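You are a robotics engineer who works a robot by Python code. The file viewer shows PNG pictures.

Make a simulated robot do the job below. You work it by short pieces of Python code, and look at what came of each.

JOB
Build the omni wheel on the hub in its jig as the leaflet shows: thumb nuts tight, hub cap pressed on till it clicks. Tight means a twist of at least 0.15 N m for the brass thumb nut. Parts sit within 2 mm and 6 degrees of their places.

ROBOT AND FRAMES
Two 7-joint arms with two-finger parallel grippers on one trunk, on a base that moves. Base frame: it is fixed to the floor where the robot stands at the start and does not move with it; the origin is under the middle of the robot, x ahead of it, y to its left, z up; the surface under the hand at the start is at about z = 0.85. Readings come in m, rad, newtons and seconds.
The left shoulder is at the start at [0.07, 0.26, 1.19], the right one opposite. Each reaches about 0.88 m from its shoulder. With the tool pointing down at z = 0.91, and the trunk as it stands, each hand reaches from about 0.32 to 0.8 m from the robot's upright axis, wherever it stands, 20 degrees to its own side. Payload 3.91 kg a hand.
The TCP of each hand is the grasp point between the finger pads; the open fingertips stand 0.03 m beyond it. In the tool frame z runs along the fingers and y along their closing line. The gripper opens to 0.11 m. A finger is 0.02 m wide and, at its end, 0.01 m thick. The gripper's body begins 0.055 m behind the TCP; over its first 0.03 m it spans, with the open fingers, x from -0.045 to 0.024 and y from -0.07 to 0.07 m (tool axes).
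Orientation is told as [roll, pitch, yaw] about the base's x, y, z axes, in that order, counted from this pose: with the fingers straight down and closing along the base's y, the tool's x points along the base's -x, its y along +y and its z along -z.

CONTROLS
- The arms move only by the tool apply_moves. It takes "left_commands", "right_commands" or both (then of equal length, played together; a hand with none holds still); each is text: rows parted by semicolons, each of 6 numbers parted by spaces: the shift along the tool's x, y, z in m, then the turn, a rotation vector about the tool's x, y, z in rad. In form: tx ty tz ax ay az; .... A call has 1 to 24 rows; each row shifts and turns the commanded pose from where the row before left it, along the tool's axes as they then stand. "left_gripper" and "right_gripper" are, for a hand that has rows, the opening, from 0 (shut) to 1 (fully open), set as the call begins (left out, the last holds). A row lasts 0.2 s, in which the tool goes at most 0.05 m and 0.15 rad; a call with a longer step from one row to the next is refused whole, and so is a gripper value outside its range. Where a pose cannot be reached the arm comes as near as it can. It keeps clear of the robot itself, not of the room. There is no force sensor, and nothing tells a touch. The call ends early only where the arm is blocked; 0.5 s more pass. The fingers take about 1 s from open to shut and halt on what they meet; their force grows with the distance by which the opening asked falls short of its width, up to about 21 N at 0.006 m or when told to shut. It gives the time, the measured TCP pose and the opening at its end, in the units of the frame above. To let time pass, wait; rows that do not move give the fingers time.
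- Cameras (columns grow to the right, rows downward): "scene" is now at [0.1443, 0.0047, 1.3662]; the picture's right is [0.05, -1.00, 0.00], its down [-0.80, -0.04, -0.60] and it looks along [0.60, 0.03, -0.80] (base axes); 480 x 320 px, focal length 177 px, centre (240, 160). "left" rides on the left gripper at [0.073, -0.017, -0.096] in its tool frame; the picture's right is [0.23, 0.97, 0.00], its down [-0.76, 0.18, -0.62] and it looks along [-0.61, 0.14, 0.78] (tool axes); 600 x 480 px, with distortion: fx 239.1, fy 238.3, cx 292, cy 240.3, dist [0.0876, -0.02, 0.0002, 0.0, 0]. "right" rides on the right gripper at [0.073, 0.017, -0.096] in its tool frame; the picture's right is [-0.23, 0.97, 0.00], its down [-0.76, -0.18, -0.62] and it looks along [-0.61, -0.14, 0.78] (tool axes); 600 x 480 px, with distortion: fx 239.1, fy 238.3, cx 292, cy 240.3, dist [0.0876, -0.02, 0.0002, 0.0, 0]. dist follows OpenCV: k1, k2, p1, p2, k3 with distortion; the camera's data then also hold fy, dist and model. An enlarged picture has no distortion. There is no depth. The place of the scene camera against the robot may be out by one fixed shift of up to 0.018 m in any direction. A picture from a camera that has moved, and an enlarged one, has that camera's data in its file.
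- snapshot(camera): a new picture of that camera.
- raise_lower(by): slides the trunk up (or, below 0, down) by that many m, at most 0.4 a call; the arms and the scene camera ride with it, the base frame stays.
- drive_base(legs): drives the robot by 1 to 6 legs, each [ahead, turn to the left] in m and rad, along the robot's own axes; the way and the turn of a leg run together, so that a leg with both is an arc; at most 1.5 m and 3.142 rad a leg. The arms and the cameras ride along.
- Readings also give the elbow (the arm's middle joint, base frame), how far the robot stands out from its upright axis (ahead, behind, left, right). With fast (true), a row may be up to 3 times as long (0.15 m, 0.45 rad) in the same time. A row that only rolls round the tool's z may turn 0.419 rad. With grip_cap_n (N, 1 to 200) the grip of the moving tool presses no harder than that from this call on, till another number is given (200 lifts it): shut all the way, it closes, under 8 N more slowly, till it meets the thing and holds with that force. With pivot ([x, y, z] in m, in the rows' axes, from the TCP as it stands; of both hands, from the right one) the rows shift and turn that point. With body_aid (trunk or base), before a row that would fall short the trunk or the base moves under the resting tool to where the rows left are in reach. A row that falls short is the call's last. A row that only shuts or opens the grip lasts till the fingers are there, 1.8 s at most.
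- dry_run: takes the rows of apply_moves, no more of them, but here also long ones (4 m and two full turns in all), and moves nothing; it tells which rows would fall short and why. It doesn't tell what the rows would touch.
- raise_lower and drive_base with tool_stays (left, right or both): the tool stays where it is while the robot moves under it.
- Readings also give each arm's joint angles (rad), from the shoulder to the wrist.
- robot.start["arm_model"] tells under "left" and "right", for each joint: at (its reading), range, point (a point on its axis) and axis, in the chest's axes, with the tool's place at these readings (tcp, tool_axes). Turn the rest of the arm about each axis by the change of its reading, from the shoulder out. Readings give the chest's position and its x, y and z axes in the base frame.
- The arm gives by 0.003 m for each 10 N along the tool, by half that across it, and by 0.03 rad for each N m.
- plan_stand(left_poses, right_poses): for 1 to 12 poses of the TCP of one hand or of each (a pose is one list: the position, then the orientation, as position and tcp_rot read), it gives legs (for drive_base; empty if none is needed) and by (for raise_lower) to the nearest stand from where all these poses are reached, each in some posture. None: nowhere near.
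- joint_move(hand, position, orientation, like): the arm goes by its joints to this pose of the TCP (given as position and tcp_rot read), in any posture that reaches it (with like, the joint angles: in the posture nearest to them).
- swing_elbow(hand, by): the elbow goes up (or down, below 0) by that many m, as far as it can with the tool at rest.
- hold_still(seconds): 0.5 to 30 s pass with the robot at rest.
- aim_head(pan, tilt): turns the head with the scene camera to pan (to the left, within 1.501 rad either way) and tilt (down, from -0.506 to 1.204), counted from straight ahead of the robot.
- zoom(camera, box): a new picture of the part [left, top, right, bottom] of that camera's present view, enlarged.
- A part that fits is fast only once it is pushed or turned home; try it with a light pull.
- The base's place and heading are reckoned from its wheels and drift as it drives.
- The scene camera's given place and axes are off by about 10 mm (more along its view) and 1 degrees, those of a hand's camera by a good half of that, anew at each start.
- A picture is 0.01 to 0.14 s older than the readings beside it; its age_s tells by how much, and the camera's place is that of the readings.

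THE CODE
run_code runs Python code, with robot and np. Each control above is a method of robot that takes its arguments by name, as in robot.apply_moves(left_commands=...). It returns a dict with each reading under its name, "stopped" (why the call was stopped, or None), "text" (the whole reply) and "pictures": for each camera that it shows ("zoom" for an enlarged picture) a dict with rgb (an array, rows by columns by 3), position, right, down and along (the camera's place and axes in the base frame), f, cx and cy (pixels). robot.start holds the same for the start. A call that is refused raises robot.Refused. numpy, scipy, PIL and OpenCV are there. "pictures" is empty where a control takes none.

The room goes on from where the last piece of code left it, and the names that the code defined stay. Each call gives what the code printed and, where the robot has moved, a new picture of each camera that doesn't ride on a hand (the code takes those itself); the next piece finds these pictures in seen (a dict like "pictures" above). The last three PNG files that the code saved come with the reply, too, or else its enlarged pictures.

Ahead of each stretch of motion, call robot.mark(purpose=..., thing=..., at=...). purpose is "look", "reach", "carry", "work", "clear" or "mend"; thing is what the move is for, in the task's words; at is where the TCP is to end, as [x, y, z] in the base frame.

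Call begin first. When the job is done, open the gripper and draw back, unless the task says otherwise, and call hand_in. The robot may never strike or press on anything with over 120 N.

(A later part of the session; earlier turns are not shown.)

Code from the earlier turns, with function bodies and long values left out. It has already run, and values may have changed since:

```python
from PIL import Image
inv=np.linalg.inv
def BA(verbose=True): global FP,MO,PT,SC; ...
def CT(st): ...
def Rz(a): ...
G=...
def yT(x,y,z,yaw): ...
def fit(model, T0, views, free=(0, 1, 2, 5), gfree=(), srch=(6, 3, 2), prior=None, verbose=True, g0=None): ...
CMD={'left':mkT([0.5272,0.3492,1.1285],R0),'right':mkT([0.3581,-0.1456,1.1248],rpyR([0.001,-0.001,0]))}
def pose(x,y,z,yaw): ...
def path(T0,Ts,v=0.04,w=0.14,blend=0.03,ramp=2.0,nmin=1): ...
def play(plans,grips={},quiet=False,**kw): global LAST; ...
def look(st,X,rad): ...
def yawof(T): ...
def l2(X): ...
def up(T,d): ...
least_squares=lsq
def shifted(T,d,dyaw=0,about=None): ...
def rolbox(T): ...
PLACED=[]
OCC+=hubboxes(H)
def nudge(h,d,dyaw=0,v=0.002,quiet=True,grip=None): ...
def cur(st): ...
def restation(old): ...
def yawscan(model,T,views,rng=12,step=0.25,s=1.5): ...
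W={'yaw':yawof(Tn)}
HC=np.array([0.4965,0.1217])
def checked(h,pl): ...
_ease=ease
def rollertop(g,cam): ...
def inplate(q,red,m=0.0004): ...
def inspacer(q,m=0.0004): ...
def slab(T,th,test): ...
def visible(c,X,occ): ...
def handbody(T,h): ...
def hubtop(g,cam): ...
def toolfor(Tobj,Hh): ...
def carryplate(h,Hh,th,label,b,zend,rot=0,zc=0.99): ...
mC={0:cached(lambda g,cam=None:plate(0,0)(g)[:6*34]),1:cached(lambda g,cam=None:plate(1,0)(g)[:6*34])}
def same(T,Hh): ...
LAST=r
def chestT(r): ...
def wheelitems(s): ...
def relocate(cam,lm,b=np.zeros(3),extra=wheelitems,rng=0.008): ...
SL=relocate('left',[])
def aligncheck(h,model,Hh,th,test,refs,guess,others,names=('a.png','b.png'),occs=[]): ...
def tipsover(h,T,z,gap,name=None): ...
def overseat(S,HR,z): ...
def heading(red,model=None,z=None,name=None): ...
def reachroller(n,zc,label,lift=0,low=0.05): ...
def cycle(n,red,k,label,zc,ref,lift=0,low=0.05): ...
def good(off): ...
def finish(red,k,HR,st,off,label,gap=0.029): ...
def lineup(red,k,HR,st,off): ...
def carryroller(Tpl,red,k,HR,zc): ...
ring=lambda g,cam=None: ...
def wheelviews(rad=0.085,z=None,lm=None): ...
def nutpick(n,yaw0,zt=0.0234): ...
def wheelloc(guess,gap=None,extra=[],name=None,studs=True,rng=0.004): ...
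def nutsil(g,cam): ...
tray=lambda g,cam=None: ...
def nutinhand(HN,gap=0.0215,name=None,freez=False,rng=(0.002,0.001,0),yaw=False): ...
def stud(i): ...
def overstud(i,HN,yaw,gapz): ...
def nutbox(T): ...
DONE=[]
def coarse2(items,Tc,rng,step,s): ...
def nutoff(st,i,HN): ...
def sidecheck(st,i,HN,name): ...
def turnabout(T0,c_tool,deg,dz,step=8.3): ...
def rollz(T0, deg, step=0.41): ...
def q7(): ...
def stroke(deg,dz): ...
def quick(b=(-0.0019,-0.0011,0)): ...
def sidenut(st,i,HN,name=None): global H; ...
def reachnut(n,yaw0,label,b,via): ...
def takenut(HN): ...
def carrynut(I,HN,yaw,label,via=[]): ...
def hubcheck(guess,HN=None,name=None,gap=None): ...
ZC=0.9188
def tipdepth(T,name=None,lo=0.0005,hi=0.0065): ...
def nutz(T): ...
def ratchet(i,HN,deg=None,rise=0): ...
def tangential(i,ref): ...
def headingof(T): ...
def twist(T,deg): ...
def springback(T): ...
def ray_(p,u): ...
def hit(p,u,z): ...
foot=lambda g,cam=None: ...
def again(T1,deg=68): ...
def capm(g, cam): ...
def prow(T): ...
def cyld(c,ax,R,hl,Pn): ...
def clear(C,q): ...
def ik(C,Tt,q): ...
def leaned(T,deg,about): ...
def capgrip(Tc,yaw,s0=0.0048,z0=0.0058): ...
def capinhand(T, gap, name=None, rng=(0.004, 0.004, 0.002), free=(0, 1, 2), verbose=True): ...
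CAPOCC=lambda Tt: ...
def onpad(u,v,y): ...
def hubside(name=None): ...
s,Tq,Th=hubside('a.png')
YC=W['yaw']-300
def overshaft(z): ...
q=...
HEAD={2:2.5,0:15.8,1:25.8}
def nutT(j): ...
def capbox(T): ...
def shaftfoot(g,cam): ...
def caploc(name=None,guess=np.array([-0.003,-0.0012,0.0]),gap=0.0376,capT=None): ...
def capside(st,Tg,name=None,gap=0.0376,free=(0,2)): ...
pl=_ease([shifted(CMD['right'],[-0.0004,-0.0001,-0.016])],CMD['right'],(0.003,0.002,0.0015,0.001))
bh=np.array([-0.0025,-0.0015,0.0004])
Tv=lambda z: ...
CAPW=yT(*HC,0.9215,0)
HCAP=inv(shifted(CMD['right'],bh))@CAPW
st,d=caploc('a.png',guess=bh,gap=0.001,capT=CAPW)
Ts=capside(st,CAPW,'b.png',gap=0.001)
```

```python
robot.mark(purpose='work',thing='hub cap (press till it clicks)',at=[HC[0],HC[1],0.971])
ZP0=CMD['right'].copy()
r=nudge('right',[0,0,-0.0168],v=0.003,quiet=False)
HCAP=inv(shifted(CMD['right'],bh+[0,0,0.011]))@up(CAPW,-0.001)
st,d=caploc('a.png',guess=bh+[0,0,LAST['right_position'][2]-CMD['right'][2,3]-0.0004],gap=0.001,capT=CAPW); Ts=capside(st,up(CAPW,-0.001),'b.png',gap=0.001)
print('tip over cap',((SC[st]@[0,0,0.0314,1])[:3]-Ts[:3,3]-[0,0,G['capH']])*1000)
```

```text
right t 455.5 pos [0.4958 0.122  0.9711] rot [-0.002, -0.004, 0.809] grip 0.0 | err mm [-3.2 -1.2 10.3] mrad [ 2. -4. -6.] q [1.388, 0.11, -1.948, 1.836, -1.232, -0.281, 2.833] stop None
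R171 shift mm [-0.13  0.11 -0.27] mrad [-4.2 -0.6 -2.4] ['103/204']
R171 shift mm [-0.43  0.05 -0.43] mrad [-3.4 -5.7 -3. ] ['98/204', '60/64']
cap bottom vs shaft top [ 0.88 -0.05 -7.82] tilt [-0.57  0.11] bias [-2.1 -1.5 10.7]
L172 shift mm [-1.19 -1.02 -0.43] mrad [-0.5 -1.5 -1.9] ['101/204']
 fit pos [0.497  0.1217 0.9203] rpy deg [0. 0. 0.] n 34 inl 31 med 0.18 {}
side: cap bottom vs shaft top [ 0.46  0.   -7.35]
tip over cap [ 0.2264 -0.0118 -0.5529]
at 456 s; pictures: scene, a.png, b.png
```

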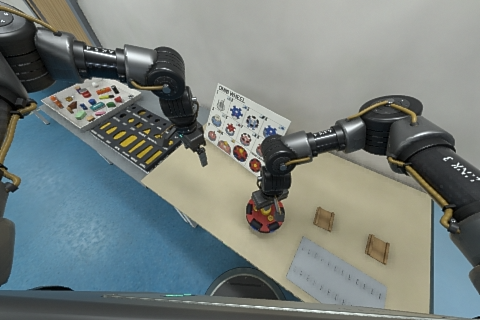

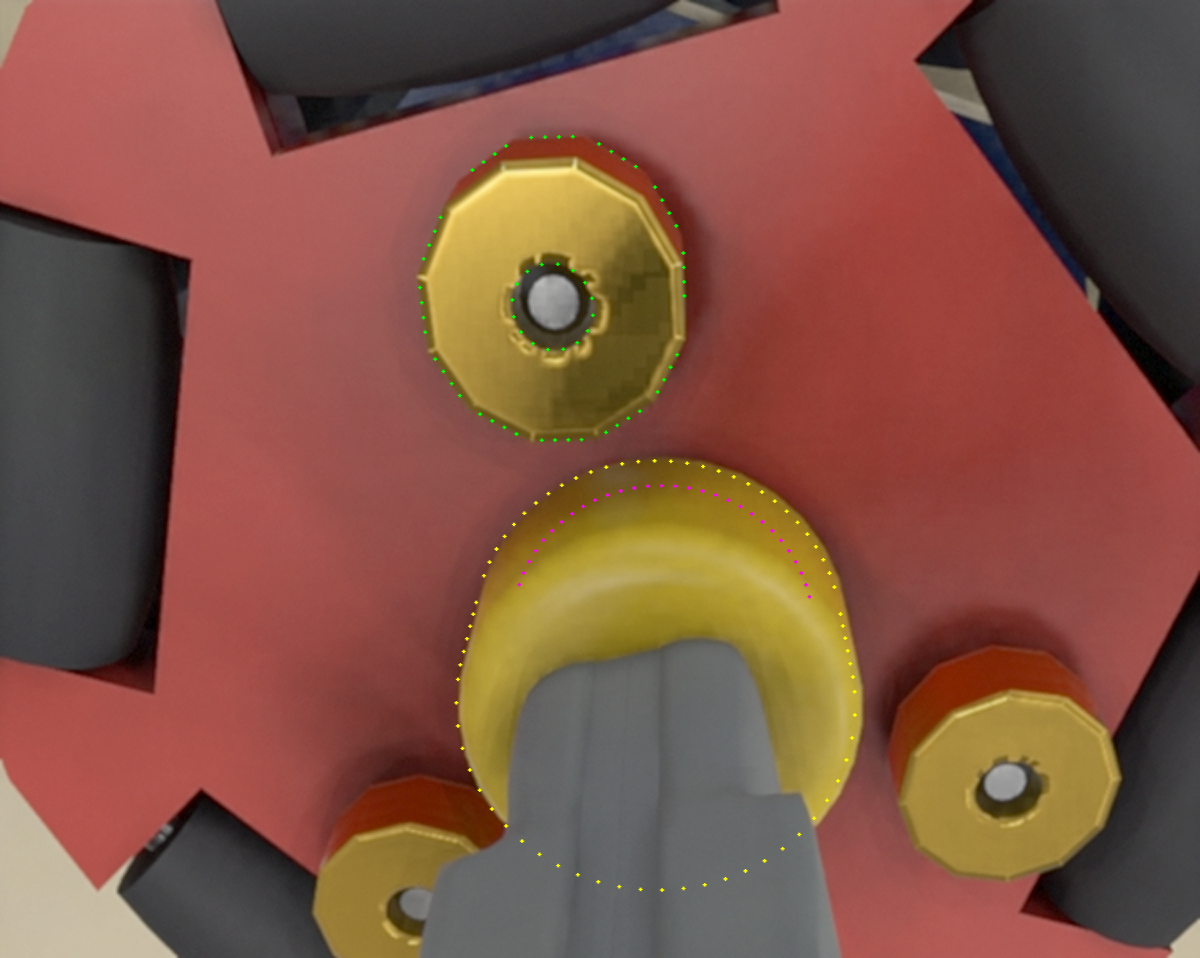

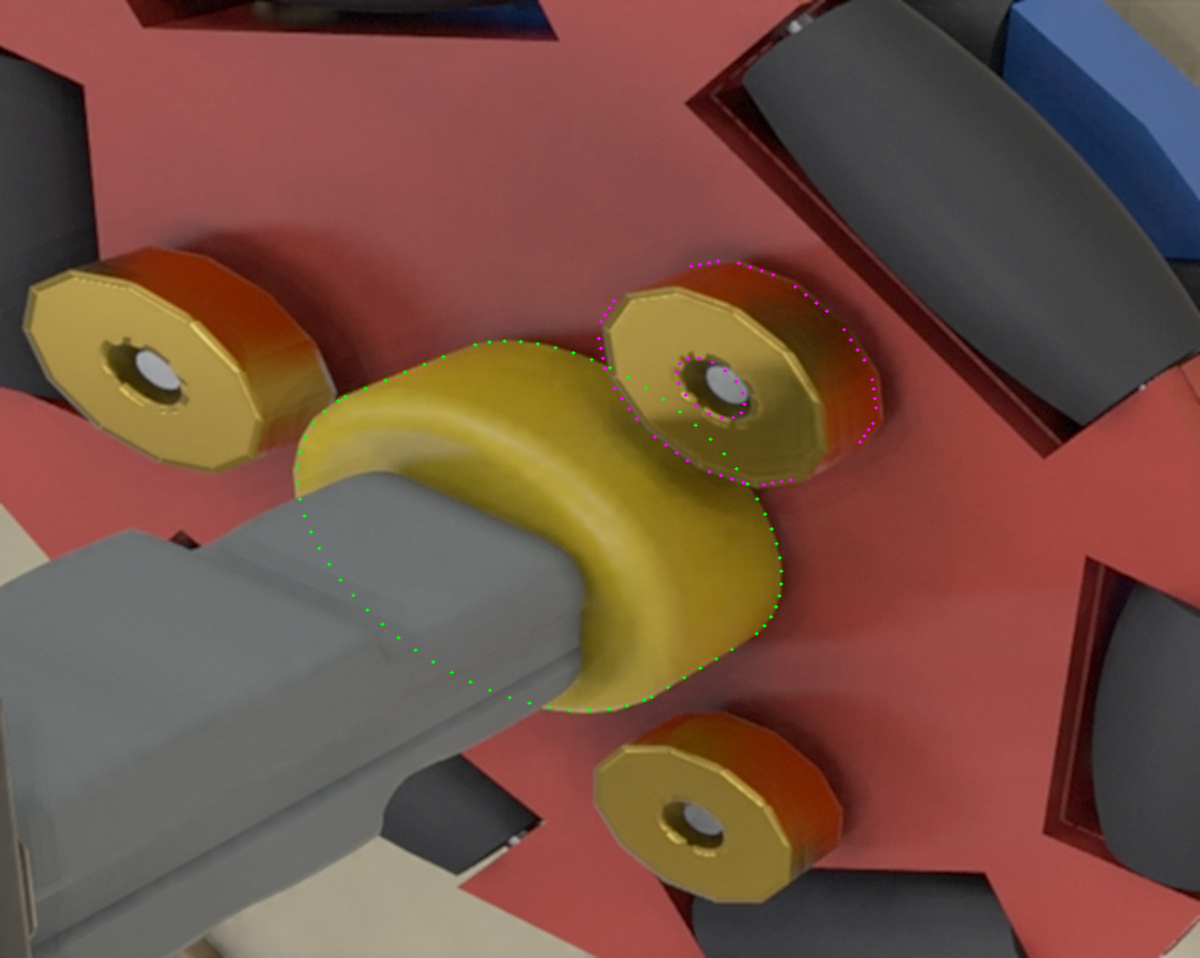

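```python
ex=Tv(0)[:3,0].copy(); Tq_=lambda z: shifted(Tv(z),ex*0.0055)
robot.mark(purpose='reach',thing='hub cap (light pull)',at=list(shifted(Tq_(0.9555),bh)[:3,3]))
play({'right':path(CMD['right'],[Tv(0.977)],v=0.006)},quiet=True)
r=play({'right':path(CMD['right'],[Tq_(0.977)],v=0.004)+[Tq_(0.977)]},{'right':0.045})
CAPW=yT(*HC,0.9203,0); HCAP=inv(shifted(CMD['right'],bh))@CAPW
HCAP=capinhand(HCAP,0.045,'a.png',rng=(0.003,0.003,0.002))
st=quick(bh); Ts=capside(st,CAPW,'b.png',gap=0.045)
```

```text
right t 457.7 pos [0.4917 0.118  0.9757] rot [-0.001, -0.004, 0.809] grip 0.0451 | err mm [-3.5 -1.2 -0.9] mrad [ 2. -3. -6.] q [1.398, 0.112, -1.957, 1.874, -1.23, -0.288, 2.866] stop None
cap tip centre from cap bottom: along 5.35 across -0.16 up 24.01 mm; tilt [ 0.2 -0. ]
free tip centre from cap bottom: along 5.38 across -0.15 up 24.01 mm; tilt [0.5 0.1]
L174 shift mm [ 0.06 -0.29 -0.51] mrad [ 0.  -0.4 -0.9] ['110/204']
 fit pos [0.4971 0.1217 0.9206] rpy deg [0. 0. 0.] n 45 inl 34 med 0.19 {}
side: cap bottom vs shaft top [ 0.61  0.   -7.  ]
at 458 s; pictures: scene, a.png, b.png
```

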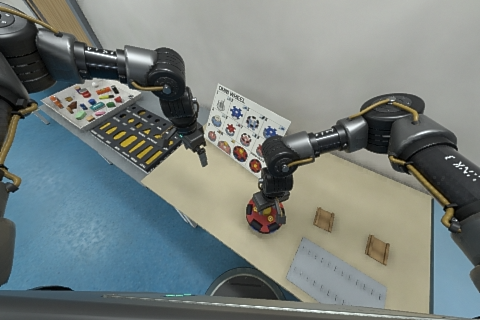

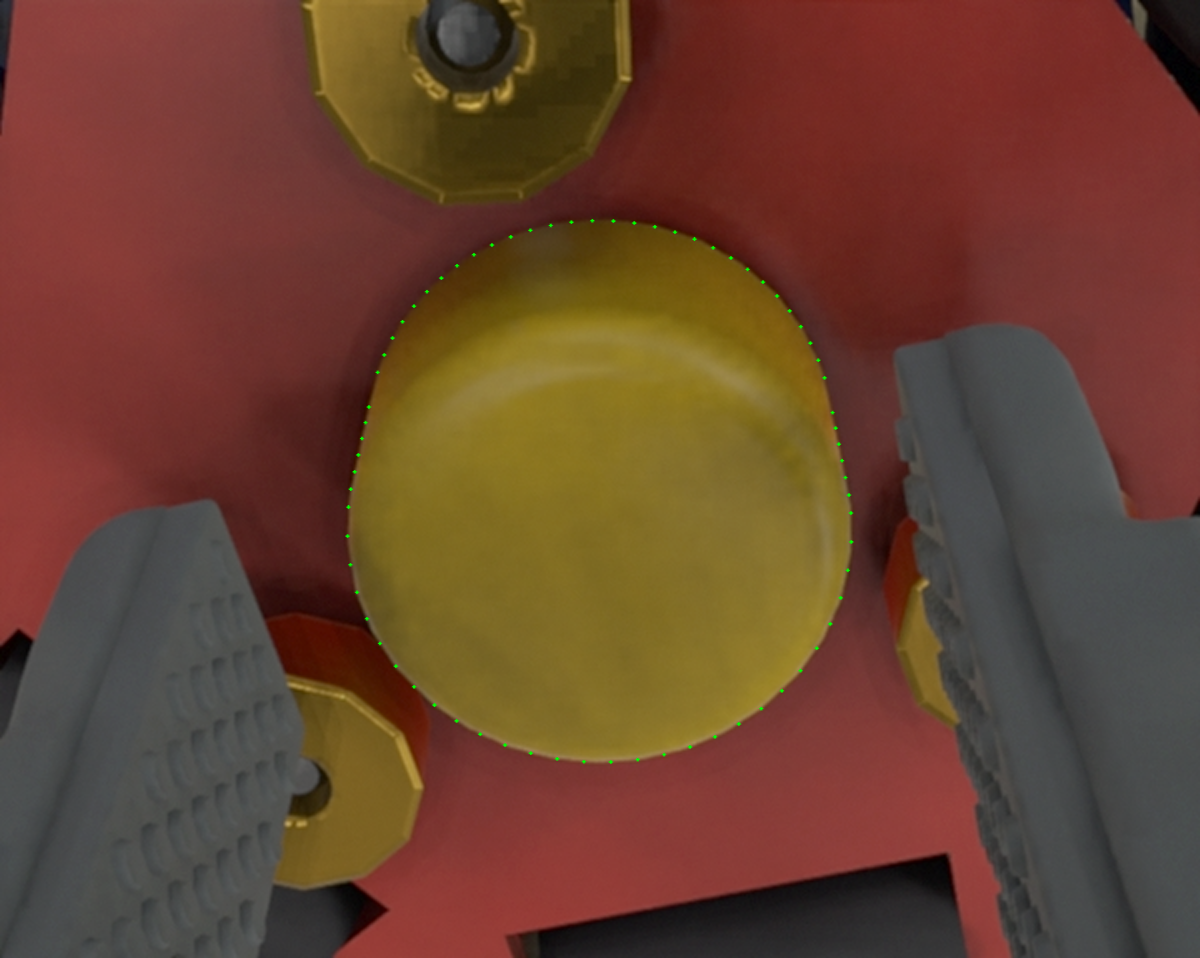

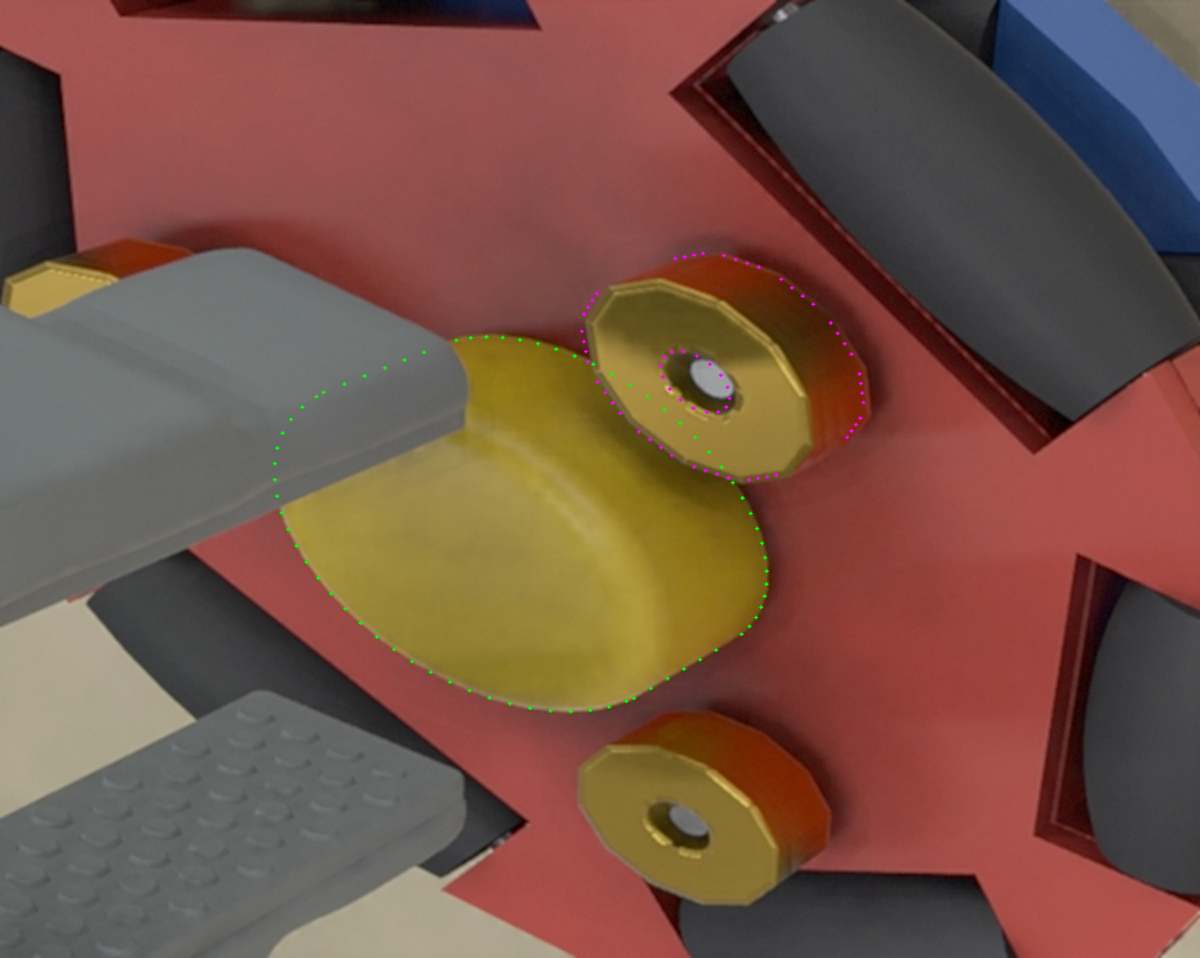

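```python
r=play({'right':_ease([up(CMD['right'],-0.021)],CMD['right'],(0.003,0.002,0.001))})
HCAP[:3,3]-=CMD['right'][:3,:3].T@[0,0,-0.021]
HCAP=capinhand(HCAP,0.045,rng=(0.002,0.002,0.002))
robot.mark(purpose='work',thing='hub cap (light pull)',at=list(shifted(up(CMD['right'],0.004),bh)[:3,3]))
r=play({'right':[CMD['right']]},{'right':0},grip_cap_n=2.5)
HCAP=capinhand(HCAP,0.0376,rng=(0.002,0.002,0.002))
st,d=caploc(guess=bh); Ts=capside(st,CAPW)
r=nudge('right',[0,0,0.0045],v=0.002,quiet=False)
HCAP=capinhand(HCAP,0.0376,rng=(0.002,0.001,0.005))
st,d=caploc('a.png',guess=bh); Ts=capside(st,CAPW,'b.png')
```

```text
right t 458.9 pos [0.4917 0.1178 0.9559] rot [-0.001, -0.004, 0.809] grip 0.0451 | err mm [-3.5 -1.4  0.3] mrad [ 2. -3. -6.] q [1.356, 0.113, -1.976, 1.829, -1.206, -0.316, 2.82] stop None
cap tip centre from cap bottom: along 5.73 across -1.31 up 3.46 mm; tilt [ 0.2 -0. ]
free tip centre from cap bottom: along 5.81 across -1.25 up 3.47 mm; tilt [0.9 0.4]
right t 460.0 pos [0.4906 0.1182 0.9575] rot [0.002, -0.003, 0.811] grip 0.0368 | err mm [-4.6 -1.   1.9] mrad [ 4. -1. -4.] q [1.358, 0.113, -1.974, 1.831, -1.206, -0.316, 2.82] stop None
cap tip centre from cap bottom: along 5.88 across -0.10 up 4.25 mm; tilt [ 0.2 -0. ]
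free tip centre from cap bottom: along 5.94 across -0.08 up 4.26 mm; tilt [0.7 0.2]
R175 shift mm [-0.35  0.3  -0.03] mrad [-1.1 -0.6  0. ] ['83/204']
R175 shift mm [-0.58  0.4  -0.6 ] mrad [-4.6 -6.4 -4.1] ['93/204', '54/64']
cap bottom vs shaft top [-0.12 -0.14 -6.25] tilt [-0.4   0.06] bias [-3.1 -1.9  1.4]
L176 shift mm [-0.81  0.43 -0.63] mrad [-1.1 -2.4 -0.2] ['96/204']
 fit pos [0.4972 0.1217 0.9204] rpy deg [0. 0. 0.] n 29 inl 27 med 0.22 {}
side: cap bottom vs shaft top [ 0.65  0.   -7.19]
right t 461.6 pos [0.4913 0.118  0.9604] rot [0.003, 0.001, 0.809] grip 0.037 | err mm [-3.9 -1.2  0.3] mrad [ 1.  3. -6.] q [1.361, 0.115, -1.969, 1.834, -1.21, -0.307, 2.824] stop None
cap tip centre from cap bottom: along 5.60 across -0.06 up 7.21 mm; tilt [-0.1 -0. ]
free tip centre from cap bottom: along 5.67 across -0.02 up 7.23 mm; tilt [0.6 0.4]
R177 shift mm [ 0.09 -0.04 -0.87] mrad [-4.8  3.8 -1. ] ['96/204']
R177 shift mm [-0.32 -0.2  -1.33] mrad [-2.4 -6.2 -3.8] ['94/204', '56/64']
cap bottom vs shaft top [-0.12 -0.15 -6.23] tilt [-0.19  0.06] bias [-2.8 -1.7 -0.1]
L178 shift mm [-0.3   0.4  -0.61] mrad [-1.2 -2.7 -1.2] ['96/204']
 fit pos [0.4972 0.1217 0.9204] rpy deg [0. 0. 0.] n 30 inl 29 med 0.20 {}
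side: cap bottom vs shaft top [ 0.66  0.   -7.16]
at 462 s; pictures: scene, a.png, b.png
```

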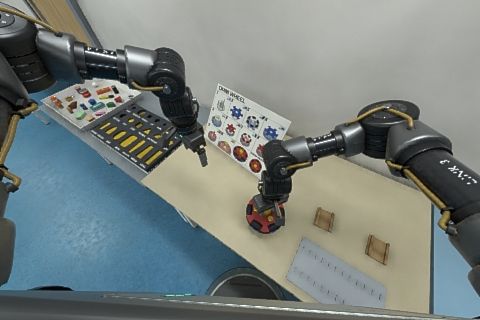

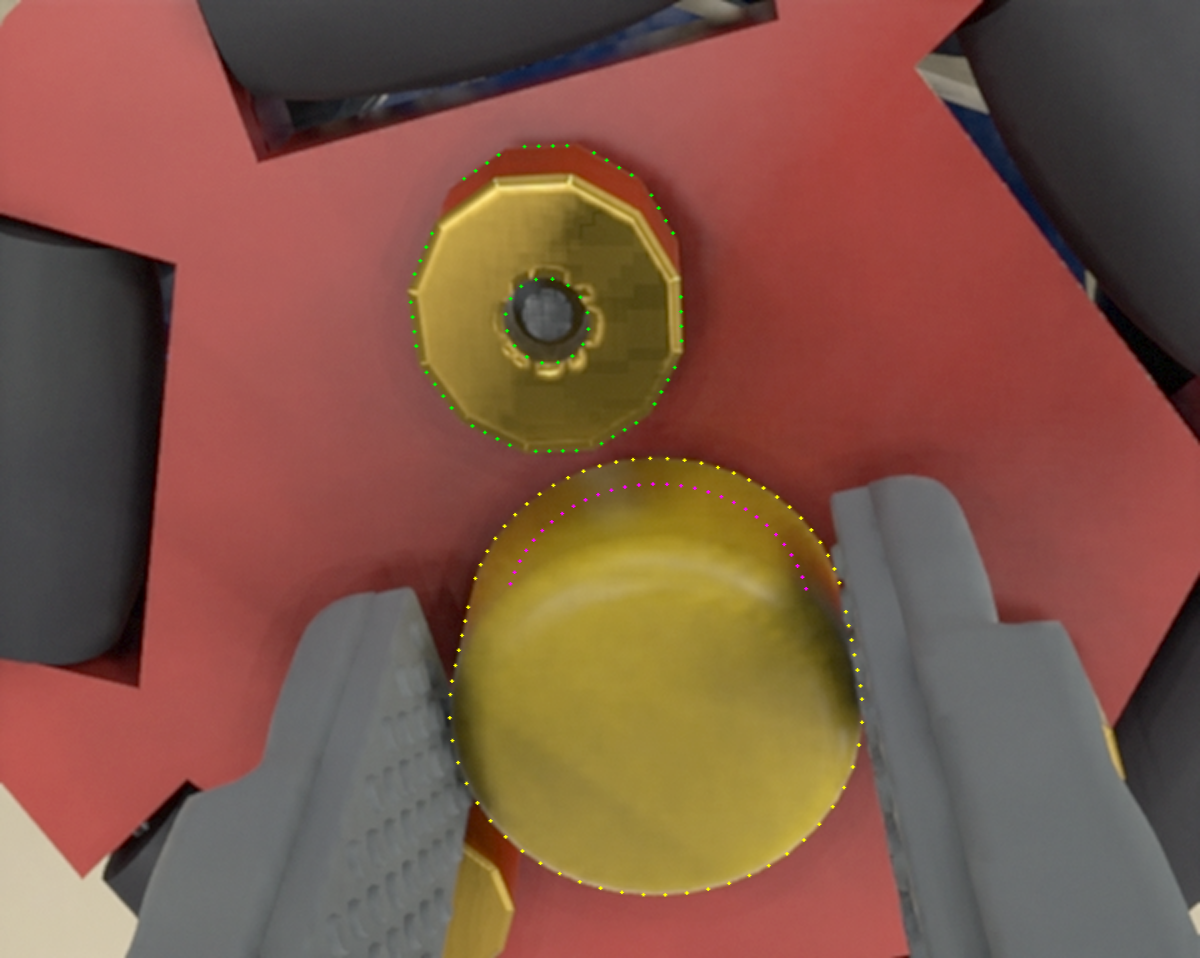

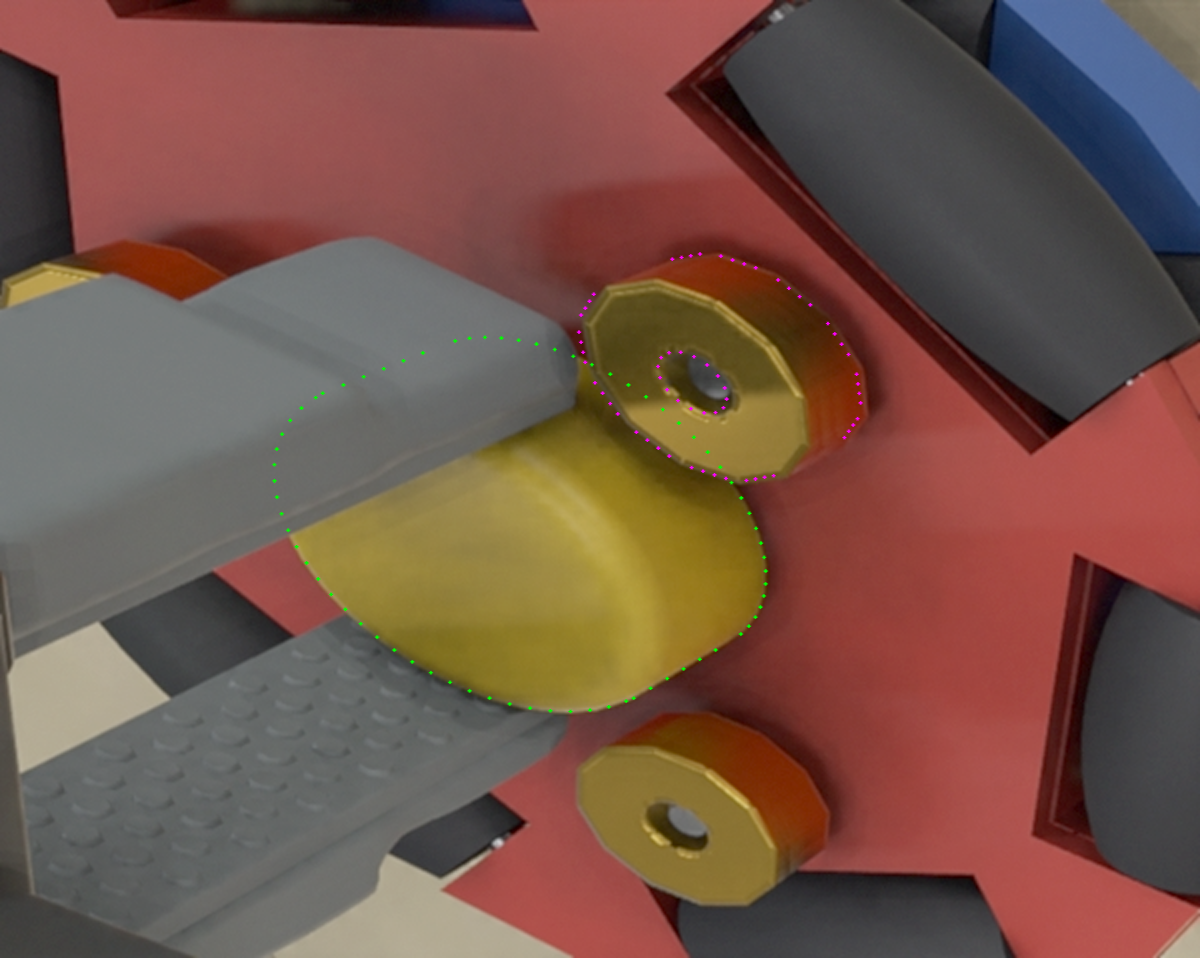

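```python
p=robot.zoom(camera='left',box=[250,234,308,282])['pictures']['zoom']; LF=p['rgb'][::-1,::-1].copy(); print(LF.shape)
Image.fromarray((255*(LF/LF.max())**0.8).astype(np.uint8)).resize((LF.shape[1]*2,LF.shape[0]*2),Image.BICUBIC).save('a.png')
```

```text
(479, 600, 3)
at 462 s; pictures: a.png
```

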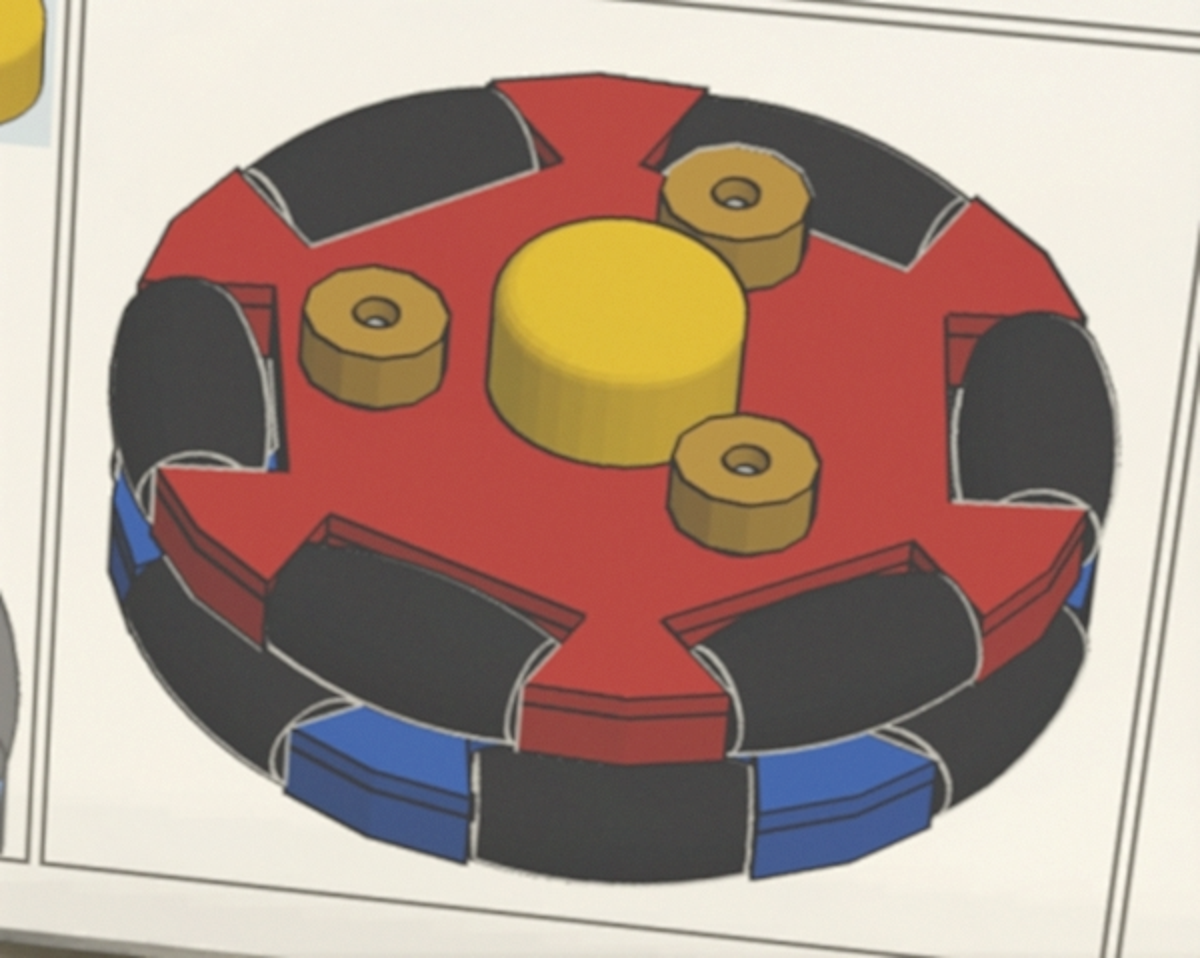

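```python
def pk(a,r,s): return list(Rz(np.radians(a))@[r,s*22.05,0])
D=[(pk(180,49.8,-1),(275,287)),(pk(180,49.8,1),(288,471)),(pk(180,70.1,-1),(140,281)),(pk(180,70.1,1),(160,468)),
(pk(0,49.8,1),(947,314)),(pk(0,49.8,-1),(953,502)),(pk(0,70.1,1),(1086,319)),(pk(0,70.1,-1),(1088,508)),
(pk(-120,49.8,-1),(329,514)),(pk(-120,49.8,1),(585,615)),(pk(-120,70.1,-1),(265,581)),(pk(-120,70.1,1),(525,685)),
(pk(-60,49.8,-1),(663,621)),(pk(-60,49.8,1),(913,541)),(pk(-60,70.1,-1),(727,693)),(pk(-60,70.1,1),(984,616)),
(pk(120,49.8,-1),(562,161)),(pk(120,70.1,1),(239,169)),(pk(120,70.1,-1),(492,81)),(pk(60,49.8,1),(641,164)),(pk(60,70.1,1),(707,89)),(pk(60,70.1,-1),(976,197)),
(pk(90,74.3,0),(600,73)),(pk(270,74.3,0),(628,697)),(pk(30,74.3,0),(1046,251)),(pk(150,74.3,0),(174,219)),(pk(210,74.3,0),(196,528))]
for a,u in((180,(376,312)),(60,(736,192)),(-60,(746,460))): D.append((list(Rz(np.radians(a))@[36,0,14.5]),u))
X=np.array([d_[0] for d_ in D]); U=np.array([d_[1] for d_ in D],float)
def pj(x,X):
    Pm=np.r_[x,1].reshape(3,4); y=np.c_[X,np.ones(len(X))]@Pm.T; return y[:,:2]/y[:,2:]
o=least_squares(lambda x:(pj(x,X)-U).ravel(),[6.7,0,0,615,0,-4.2,-5,390,0,0,0],x_scale=[1,1,1,100,1,1,1,100,1e-3,1e-3,1e-3]); print('rms',np.sqrt((o.fun**2).mean()))
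t=np.linspace(0,2*np.pi,200)
for z in np.arange(0,4.1,0.5):
    u=pj(o.x,np.c_[18.8*np.cos(t),18.8*np.sin(t),0*t+z]); print(z,'front edge row %.1f (drawn 465.5)'%u[:,1].max(),'sides %.0f %.0f'%(u[:,0].min(),u[:,0].max()))
for z in np.arange(0,4.1,1):
    ph=np.linspace(0,np.pi/2,20); R_=18.8-4.94+4.94*np.cos(ph); Z=z+20.37-4.94+4.94*np.sin(ph)
    u=pj(o.x,np.array([[r_*np.cos(a),r_*np.sin(a),z_] for r_,z_ in zip(R_,Z) for a in t])); print(z,'top row %.1f (drawn 219)'%u[:,1].min())
print('measured gap mm',(0.9276-ZC)*1000-7.16,(0.9276-ZC)*1000-6.3)
```

```text
rms 1.391208147940181
0.0 front edge row 472.5 (drawn 465.5) sides 487 739
0.5 front edge row 470.1 (drawn 465.5) sides 488 740
1.0 front edge row 467.7 (drawn 465.5) sides 488 740
1.5 front edge row 465.3 (drawn 465.5) sides 488 740
2.0 front edge row 462.9 (drawn 465.5) sides 488 740
2.5 front edge row 460.5 (drawn 465.5) sides 488 741
3.0 front edge row 458.1 (drawn 465.5) sides 488 741
3.5 front edge row 455.7 (drawn 465.5) sides 488 741
4.0 front edge row 453.3 (drawn 465.5) sides 489 741
0.0 top row 224.7 (drawn 219)
1.0 top row 219.6 (drawn 219)
2.0 top row 214.4 (drawn 219)
3.0 top row 209.3 (drawn 219)
4.0 top row 204.1 (drawn 219)
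measured gap mm 1.640000000000029 2.5000000000000293
at 462 s; pictures: none, as the robot has not moved
```

```python
Te=pose(0.47,-0.09,1.09,-300)
robot.mark(purpose='clear',thing='hub cap',at=list(Te[:3,3]))
play({'right':[CMD['right']]},{'right':0.044},quiet=True,grip_cap_n=200)
pl=checked('right',path(CMD['right'],[up(CMD['right'],0.07),Te],v=0.04,blend=0.02))
r=play({'right':pl[:2]},quiet=True) if 0 else None
k=0
r=play({'right':pl},{'right':0.046})
Ts=capside(None,CAPW,'a.png')
s=restation(SL); q=look(s,np.r_[HC,0.905],0.105); Image.fromarray((255*(q['rgb']/255.)**0.7).astype(np.uint8)).resize((q['rgb'].shape[1]*2,q['rgb'].shape[0]*2),Image.BICUBIC).save('b.png')
p=robot.zoom(camera='scene',box=[235,185,297,245])['pictures']['zoom']; Image.fromarray(p['rgb']).resize((p['rgb'].shape[1]*2,p['rgb'].shape[0]*2),Image.BICUBIC).save('c.png')
```

```text
Traceback (most recent call last):
  File "code161", line 4, in <module>
    pl=checked('right',path(CMD['right'],[up(CMD['right'],0.07),Te],v=0.04,blend=0.02))
  File "code52", line 4, in checked
    if not t.startswith('every'): raise RuntimeError(t)
                                  ^^^^^^^^^^^^^^^^^^^^^
RuntimeError: right hand would fall short: row 8, 9, 10 (row 8: joint 3, 4 at its end (1 is at the shoulder); short by 0.011 m and 0.017 rad; the last pose is in reach with the trunk moved by -0.3 m; with body_aid the robot looks for a place from which the rows are in reach)
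at 462 s; pictures: scene
```

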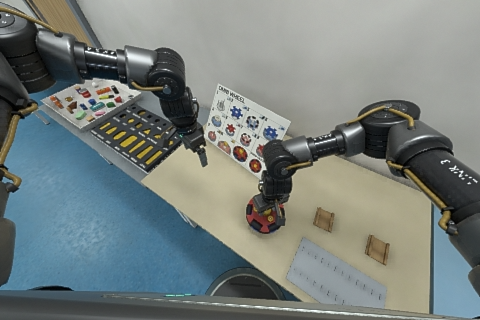

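```python
Te=pose(0.60,-0.06,1.06,-285)
robot.mark(purpose='clear',thing='hub cap',at=list(Te[:3,3]))
pl=checked('right',path(CMD['right'],[up(CMD['right'],0.07),Te],v=0.04,blend=0.02))
r=play({'right':pl},{'right':0.048})
Ts=capside(None,CAPW,'a.png')
s=restation(SL); q=look(s,np.r_[HC,0.905],0.105); Image.fromarray((255*(q['rgb']/255.)**0.7).astype(np.uint8)).resize((q['rgb'].shape[1]*2,q['rgb'].shape[0]*2),Image.BICUBIC).save('b.png')
p=robot.zoom(camera='scene',box=[235,185,297,245])['pictures']['zoom']; Image.fromarray(p['rgb']).resize((p['rgb'].shape[1]*2,p['rgb'].shape[0]*2),Image.BICUBIC).save('c.png')
```

```text
right t 464.5 pos [ 0.5968 -0.0621  1.0618] rot [0.0, 0.004, 1.299] grip 0.0477 | err mm [-3.2 -2.1  1.8] mrad [ -4.   1. -10.] q [1.67, 0.682, -2.042, 2.119, -1.182, -0.138, 2.019] stop None
L179 shift mm [ 0.39  0.29 -0.76] mrad [-0.5 -0.8 -3. ] ['118/204']
 fit pos [0.4969 0.1217 0.9206] rpy deg [0. 0. 0.] n 61 inl 48 med 0.38 {}
side: cap bottom vs shaft top [ 0.44  0.   -6.98]
at 465 s; pictures: scene, a.png, b.png, c.png
```

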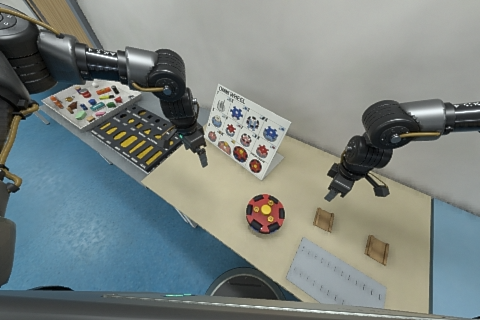

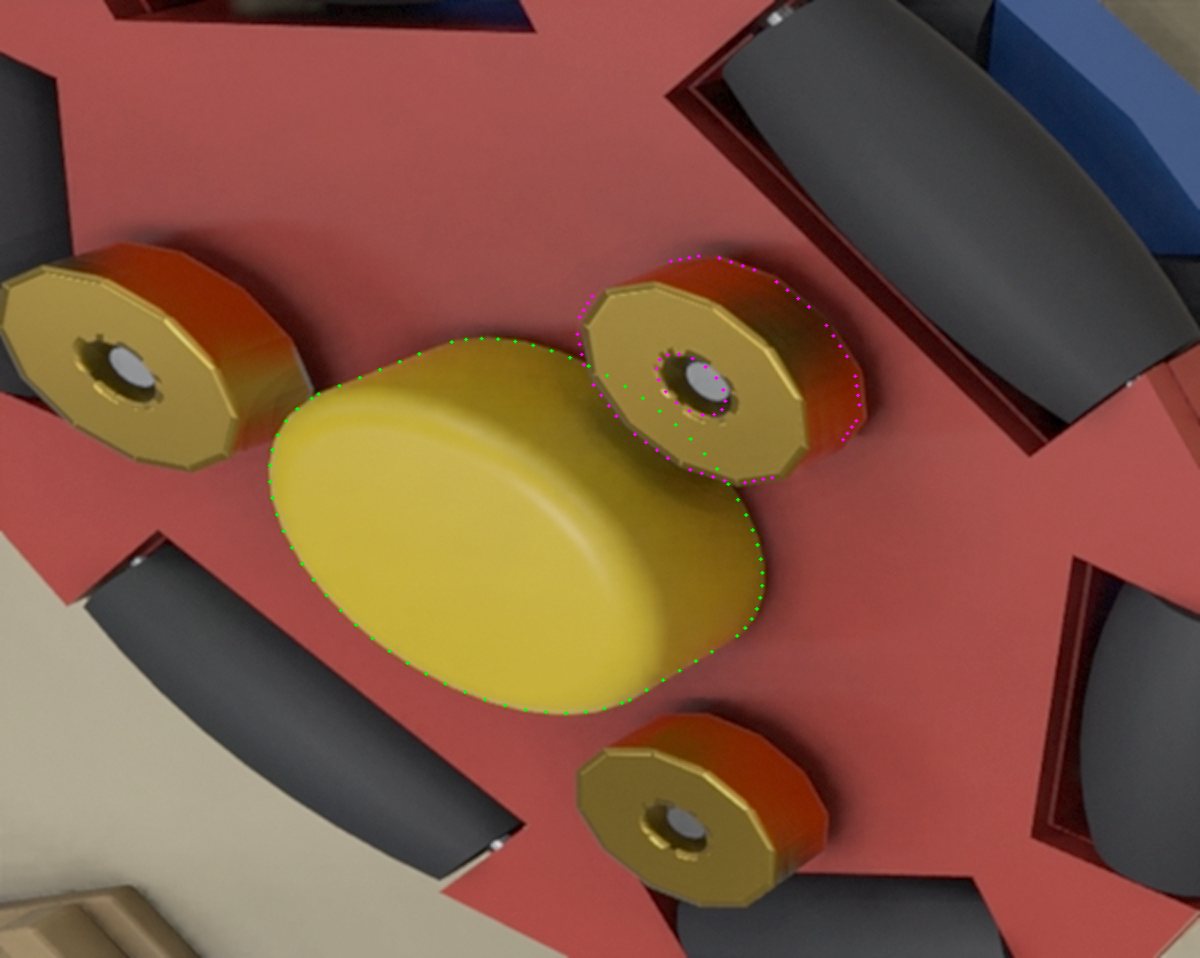

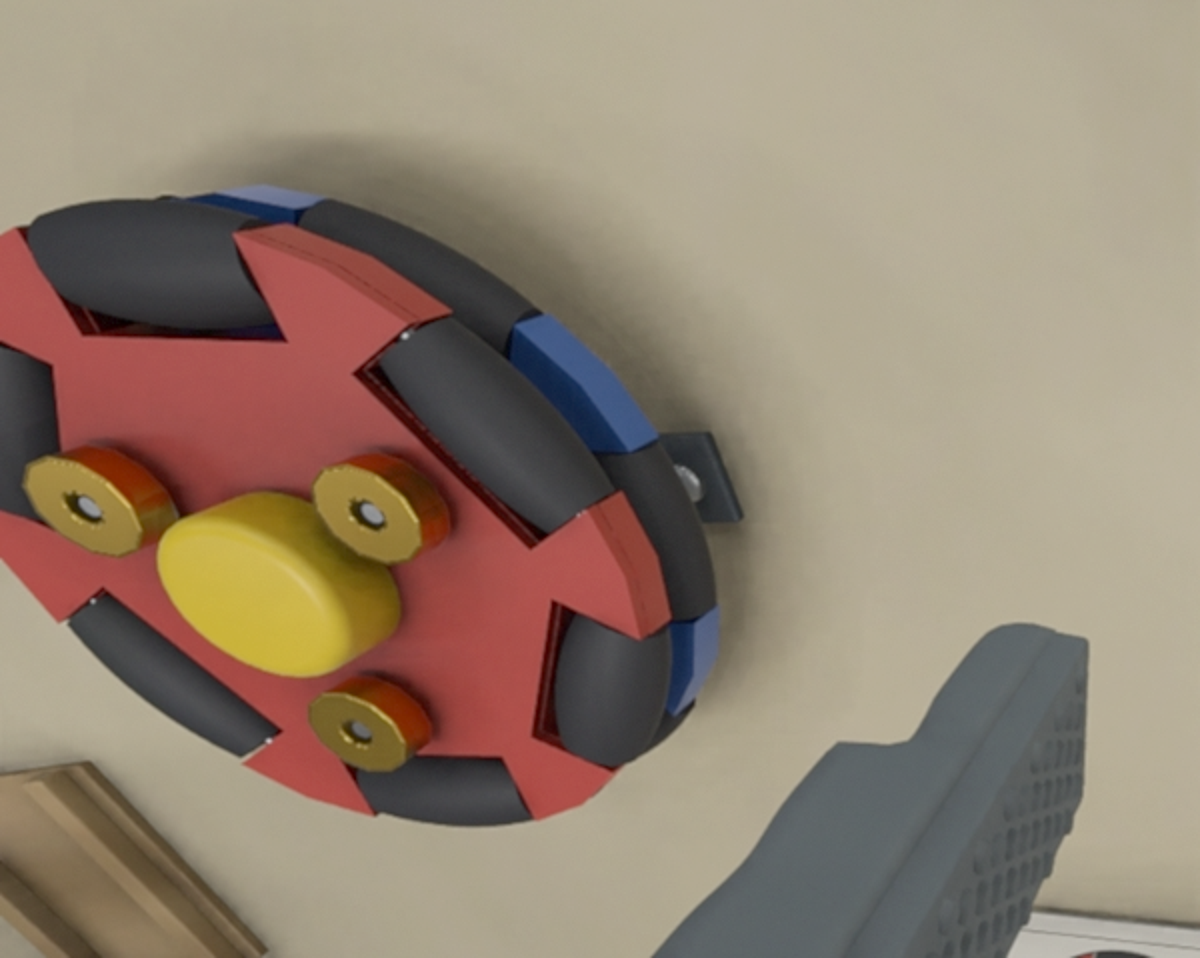

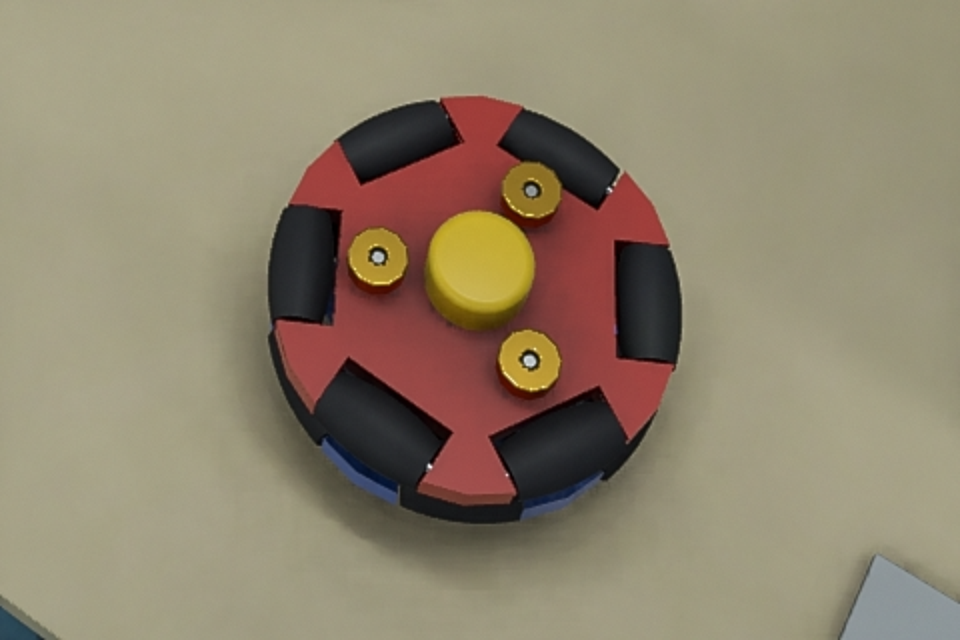

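```python
s=restation(SL); Tc=yT(*HC,ZC,np.radians(W['yaw'])); q=look(s,Tc[:3,3]+[0,0,0.005],0.085)
OCC[:]=sum([rolbox(t) for t in PLACED],[])+capbox(CAPW)+sum([nutbox(up(stud(j),0.004)) for j in DONE],[])
Tq,_=fit(mC[1],Tc,[(q,CT(s))],free=(0,1,5),srch=(5,3,2)); OCC[:]=[]
for j in DONE:
    T=Tq@inv(Tc)@nutT(j); q2=look(s,T[:3,3],0.03); T=yawscan(nutsil,T,[(q2,CT(s))],15,1,1.5); T,_=fit(nutsil,T,[(q2,CT(s))],free=(0,2,5),srch=(4,3,2),verbose=False)
    print(j,'top over stud tip %.2f mm, heading %.1f (was %.1f)'%((T[2,3]-0.9316)*1000,(yawof(T)-yawof(Tq))%30,HEAD[j]))
```

```text
fit pos [0.4969 0.1209 0.9188] rpy deg [  0.     0.   -13.08] n 124 inl 116 med 0.32 {}
2 top over stud tip 1.57 mm, heading 29.7 (was 2.5)
0 top over stud tip 1.11 mm, heading 17.1 (was 15.8)
1 top over stud tip 1.49 mm, heading 24.2 (was 25.8)
at 465 s; pictures: 1696_zoom.png, 1697_zoom.png, 1698_zoom.png
```

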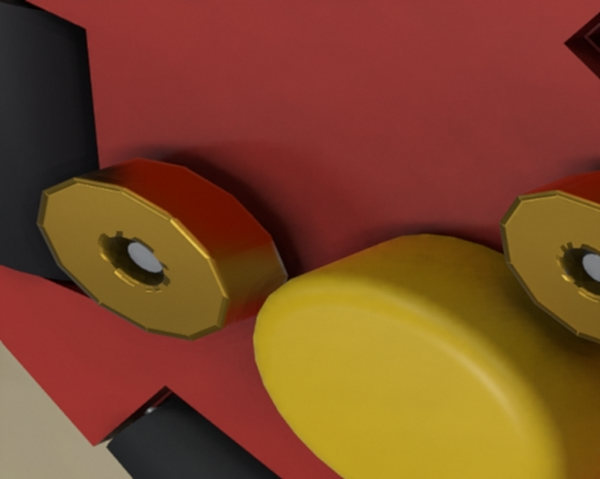

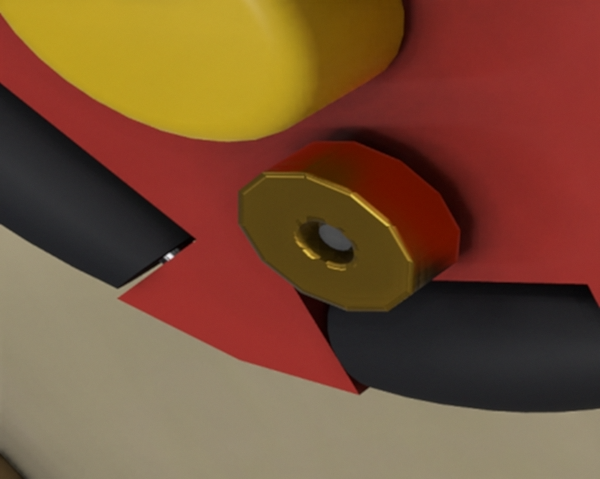

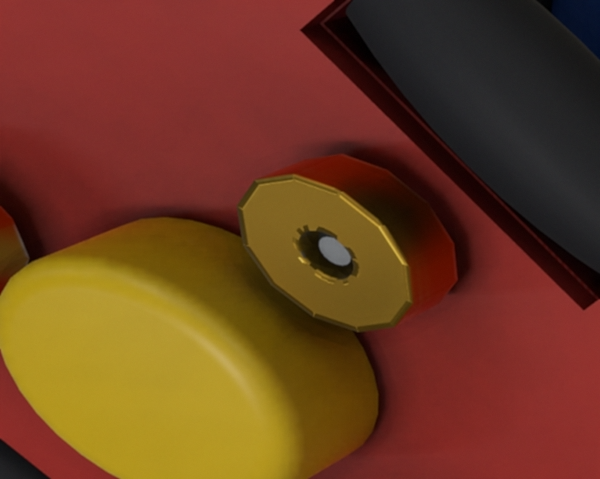

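Request:
hand_in()

```text
Handed in.
```

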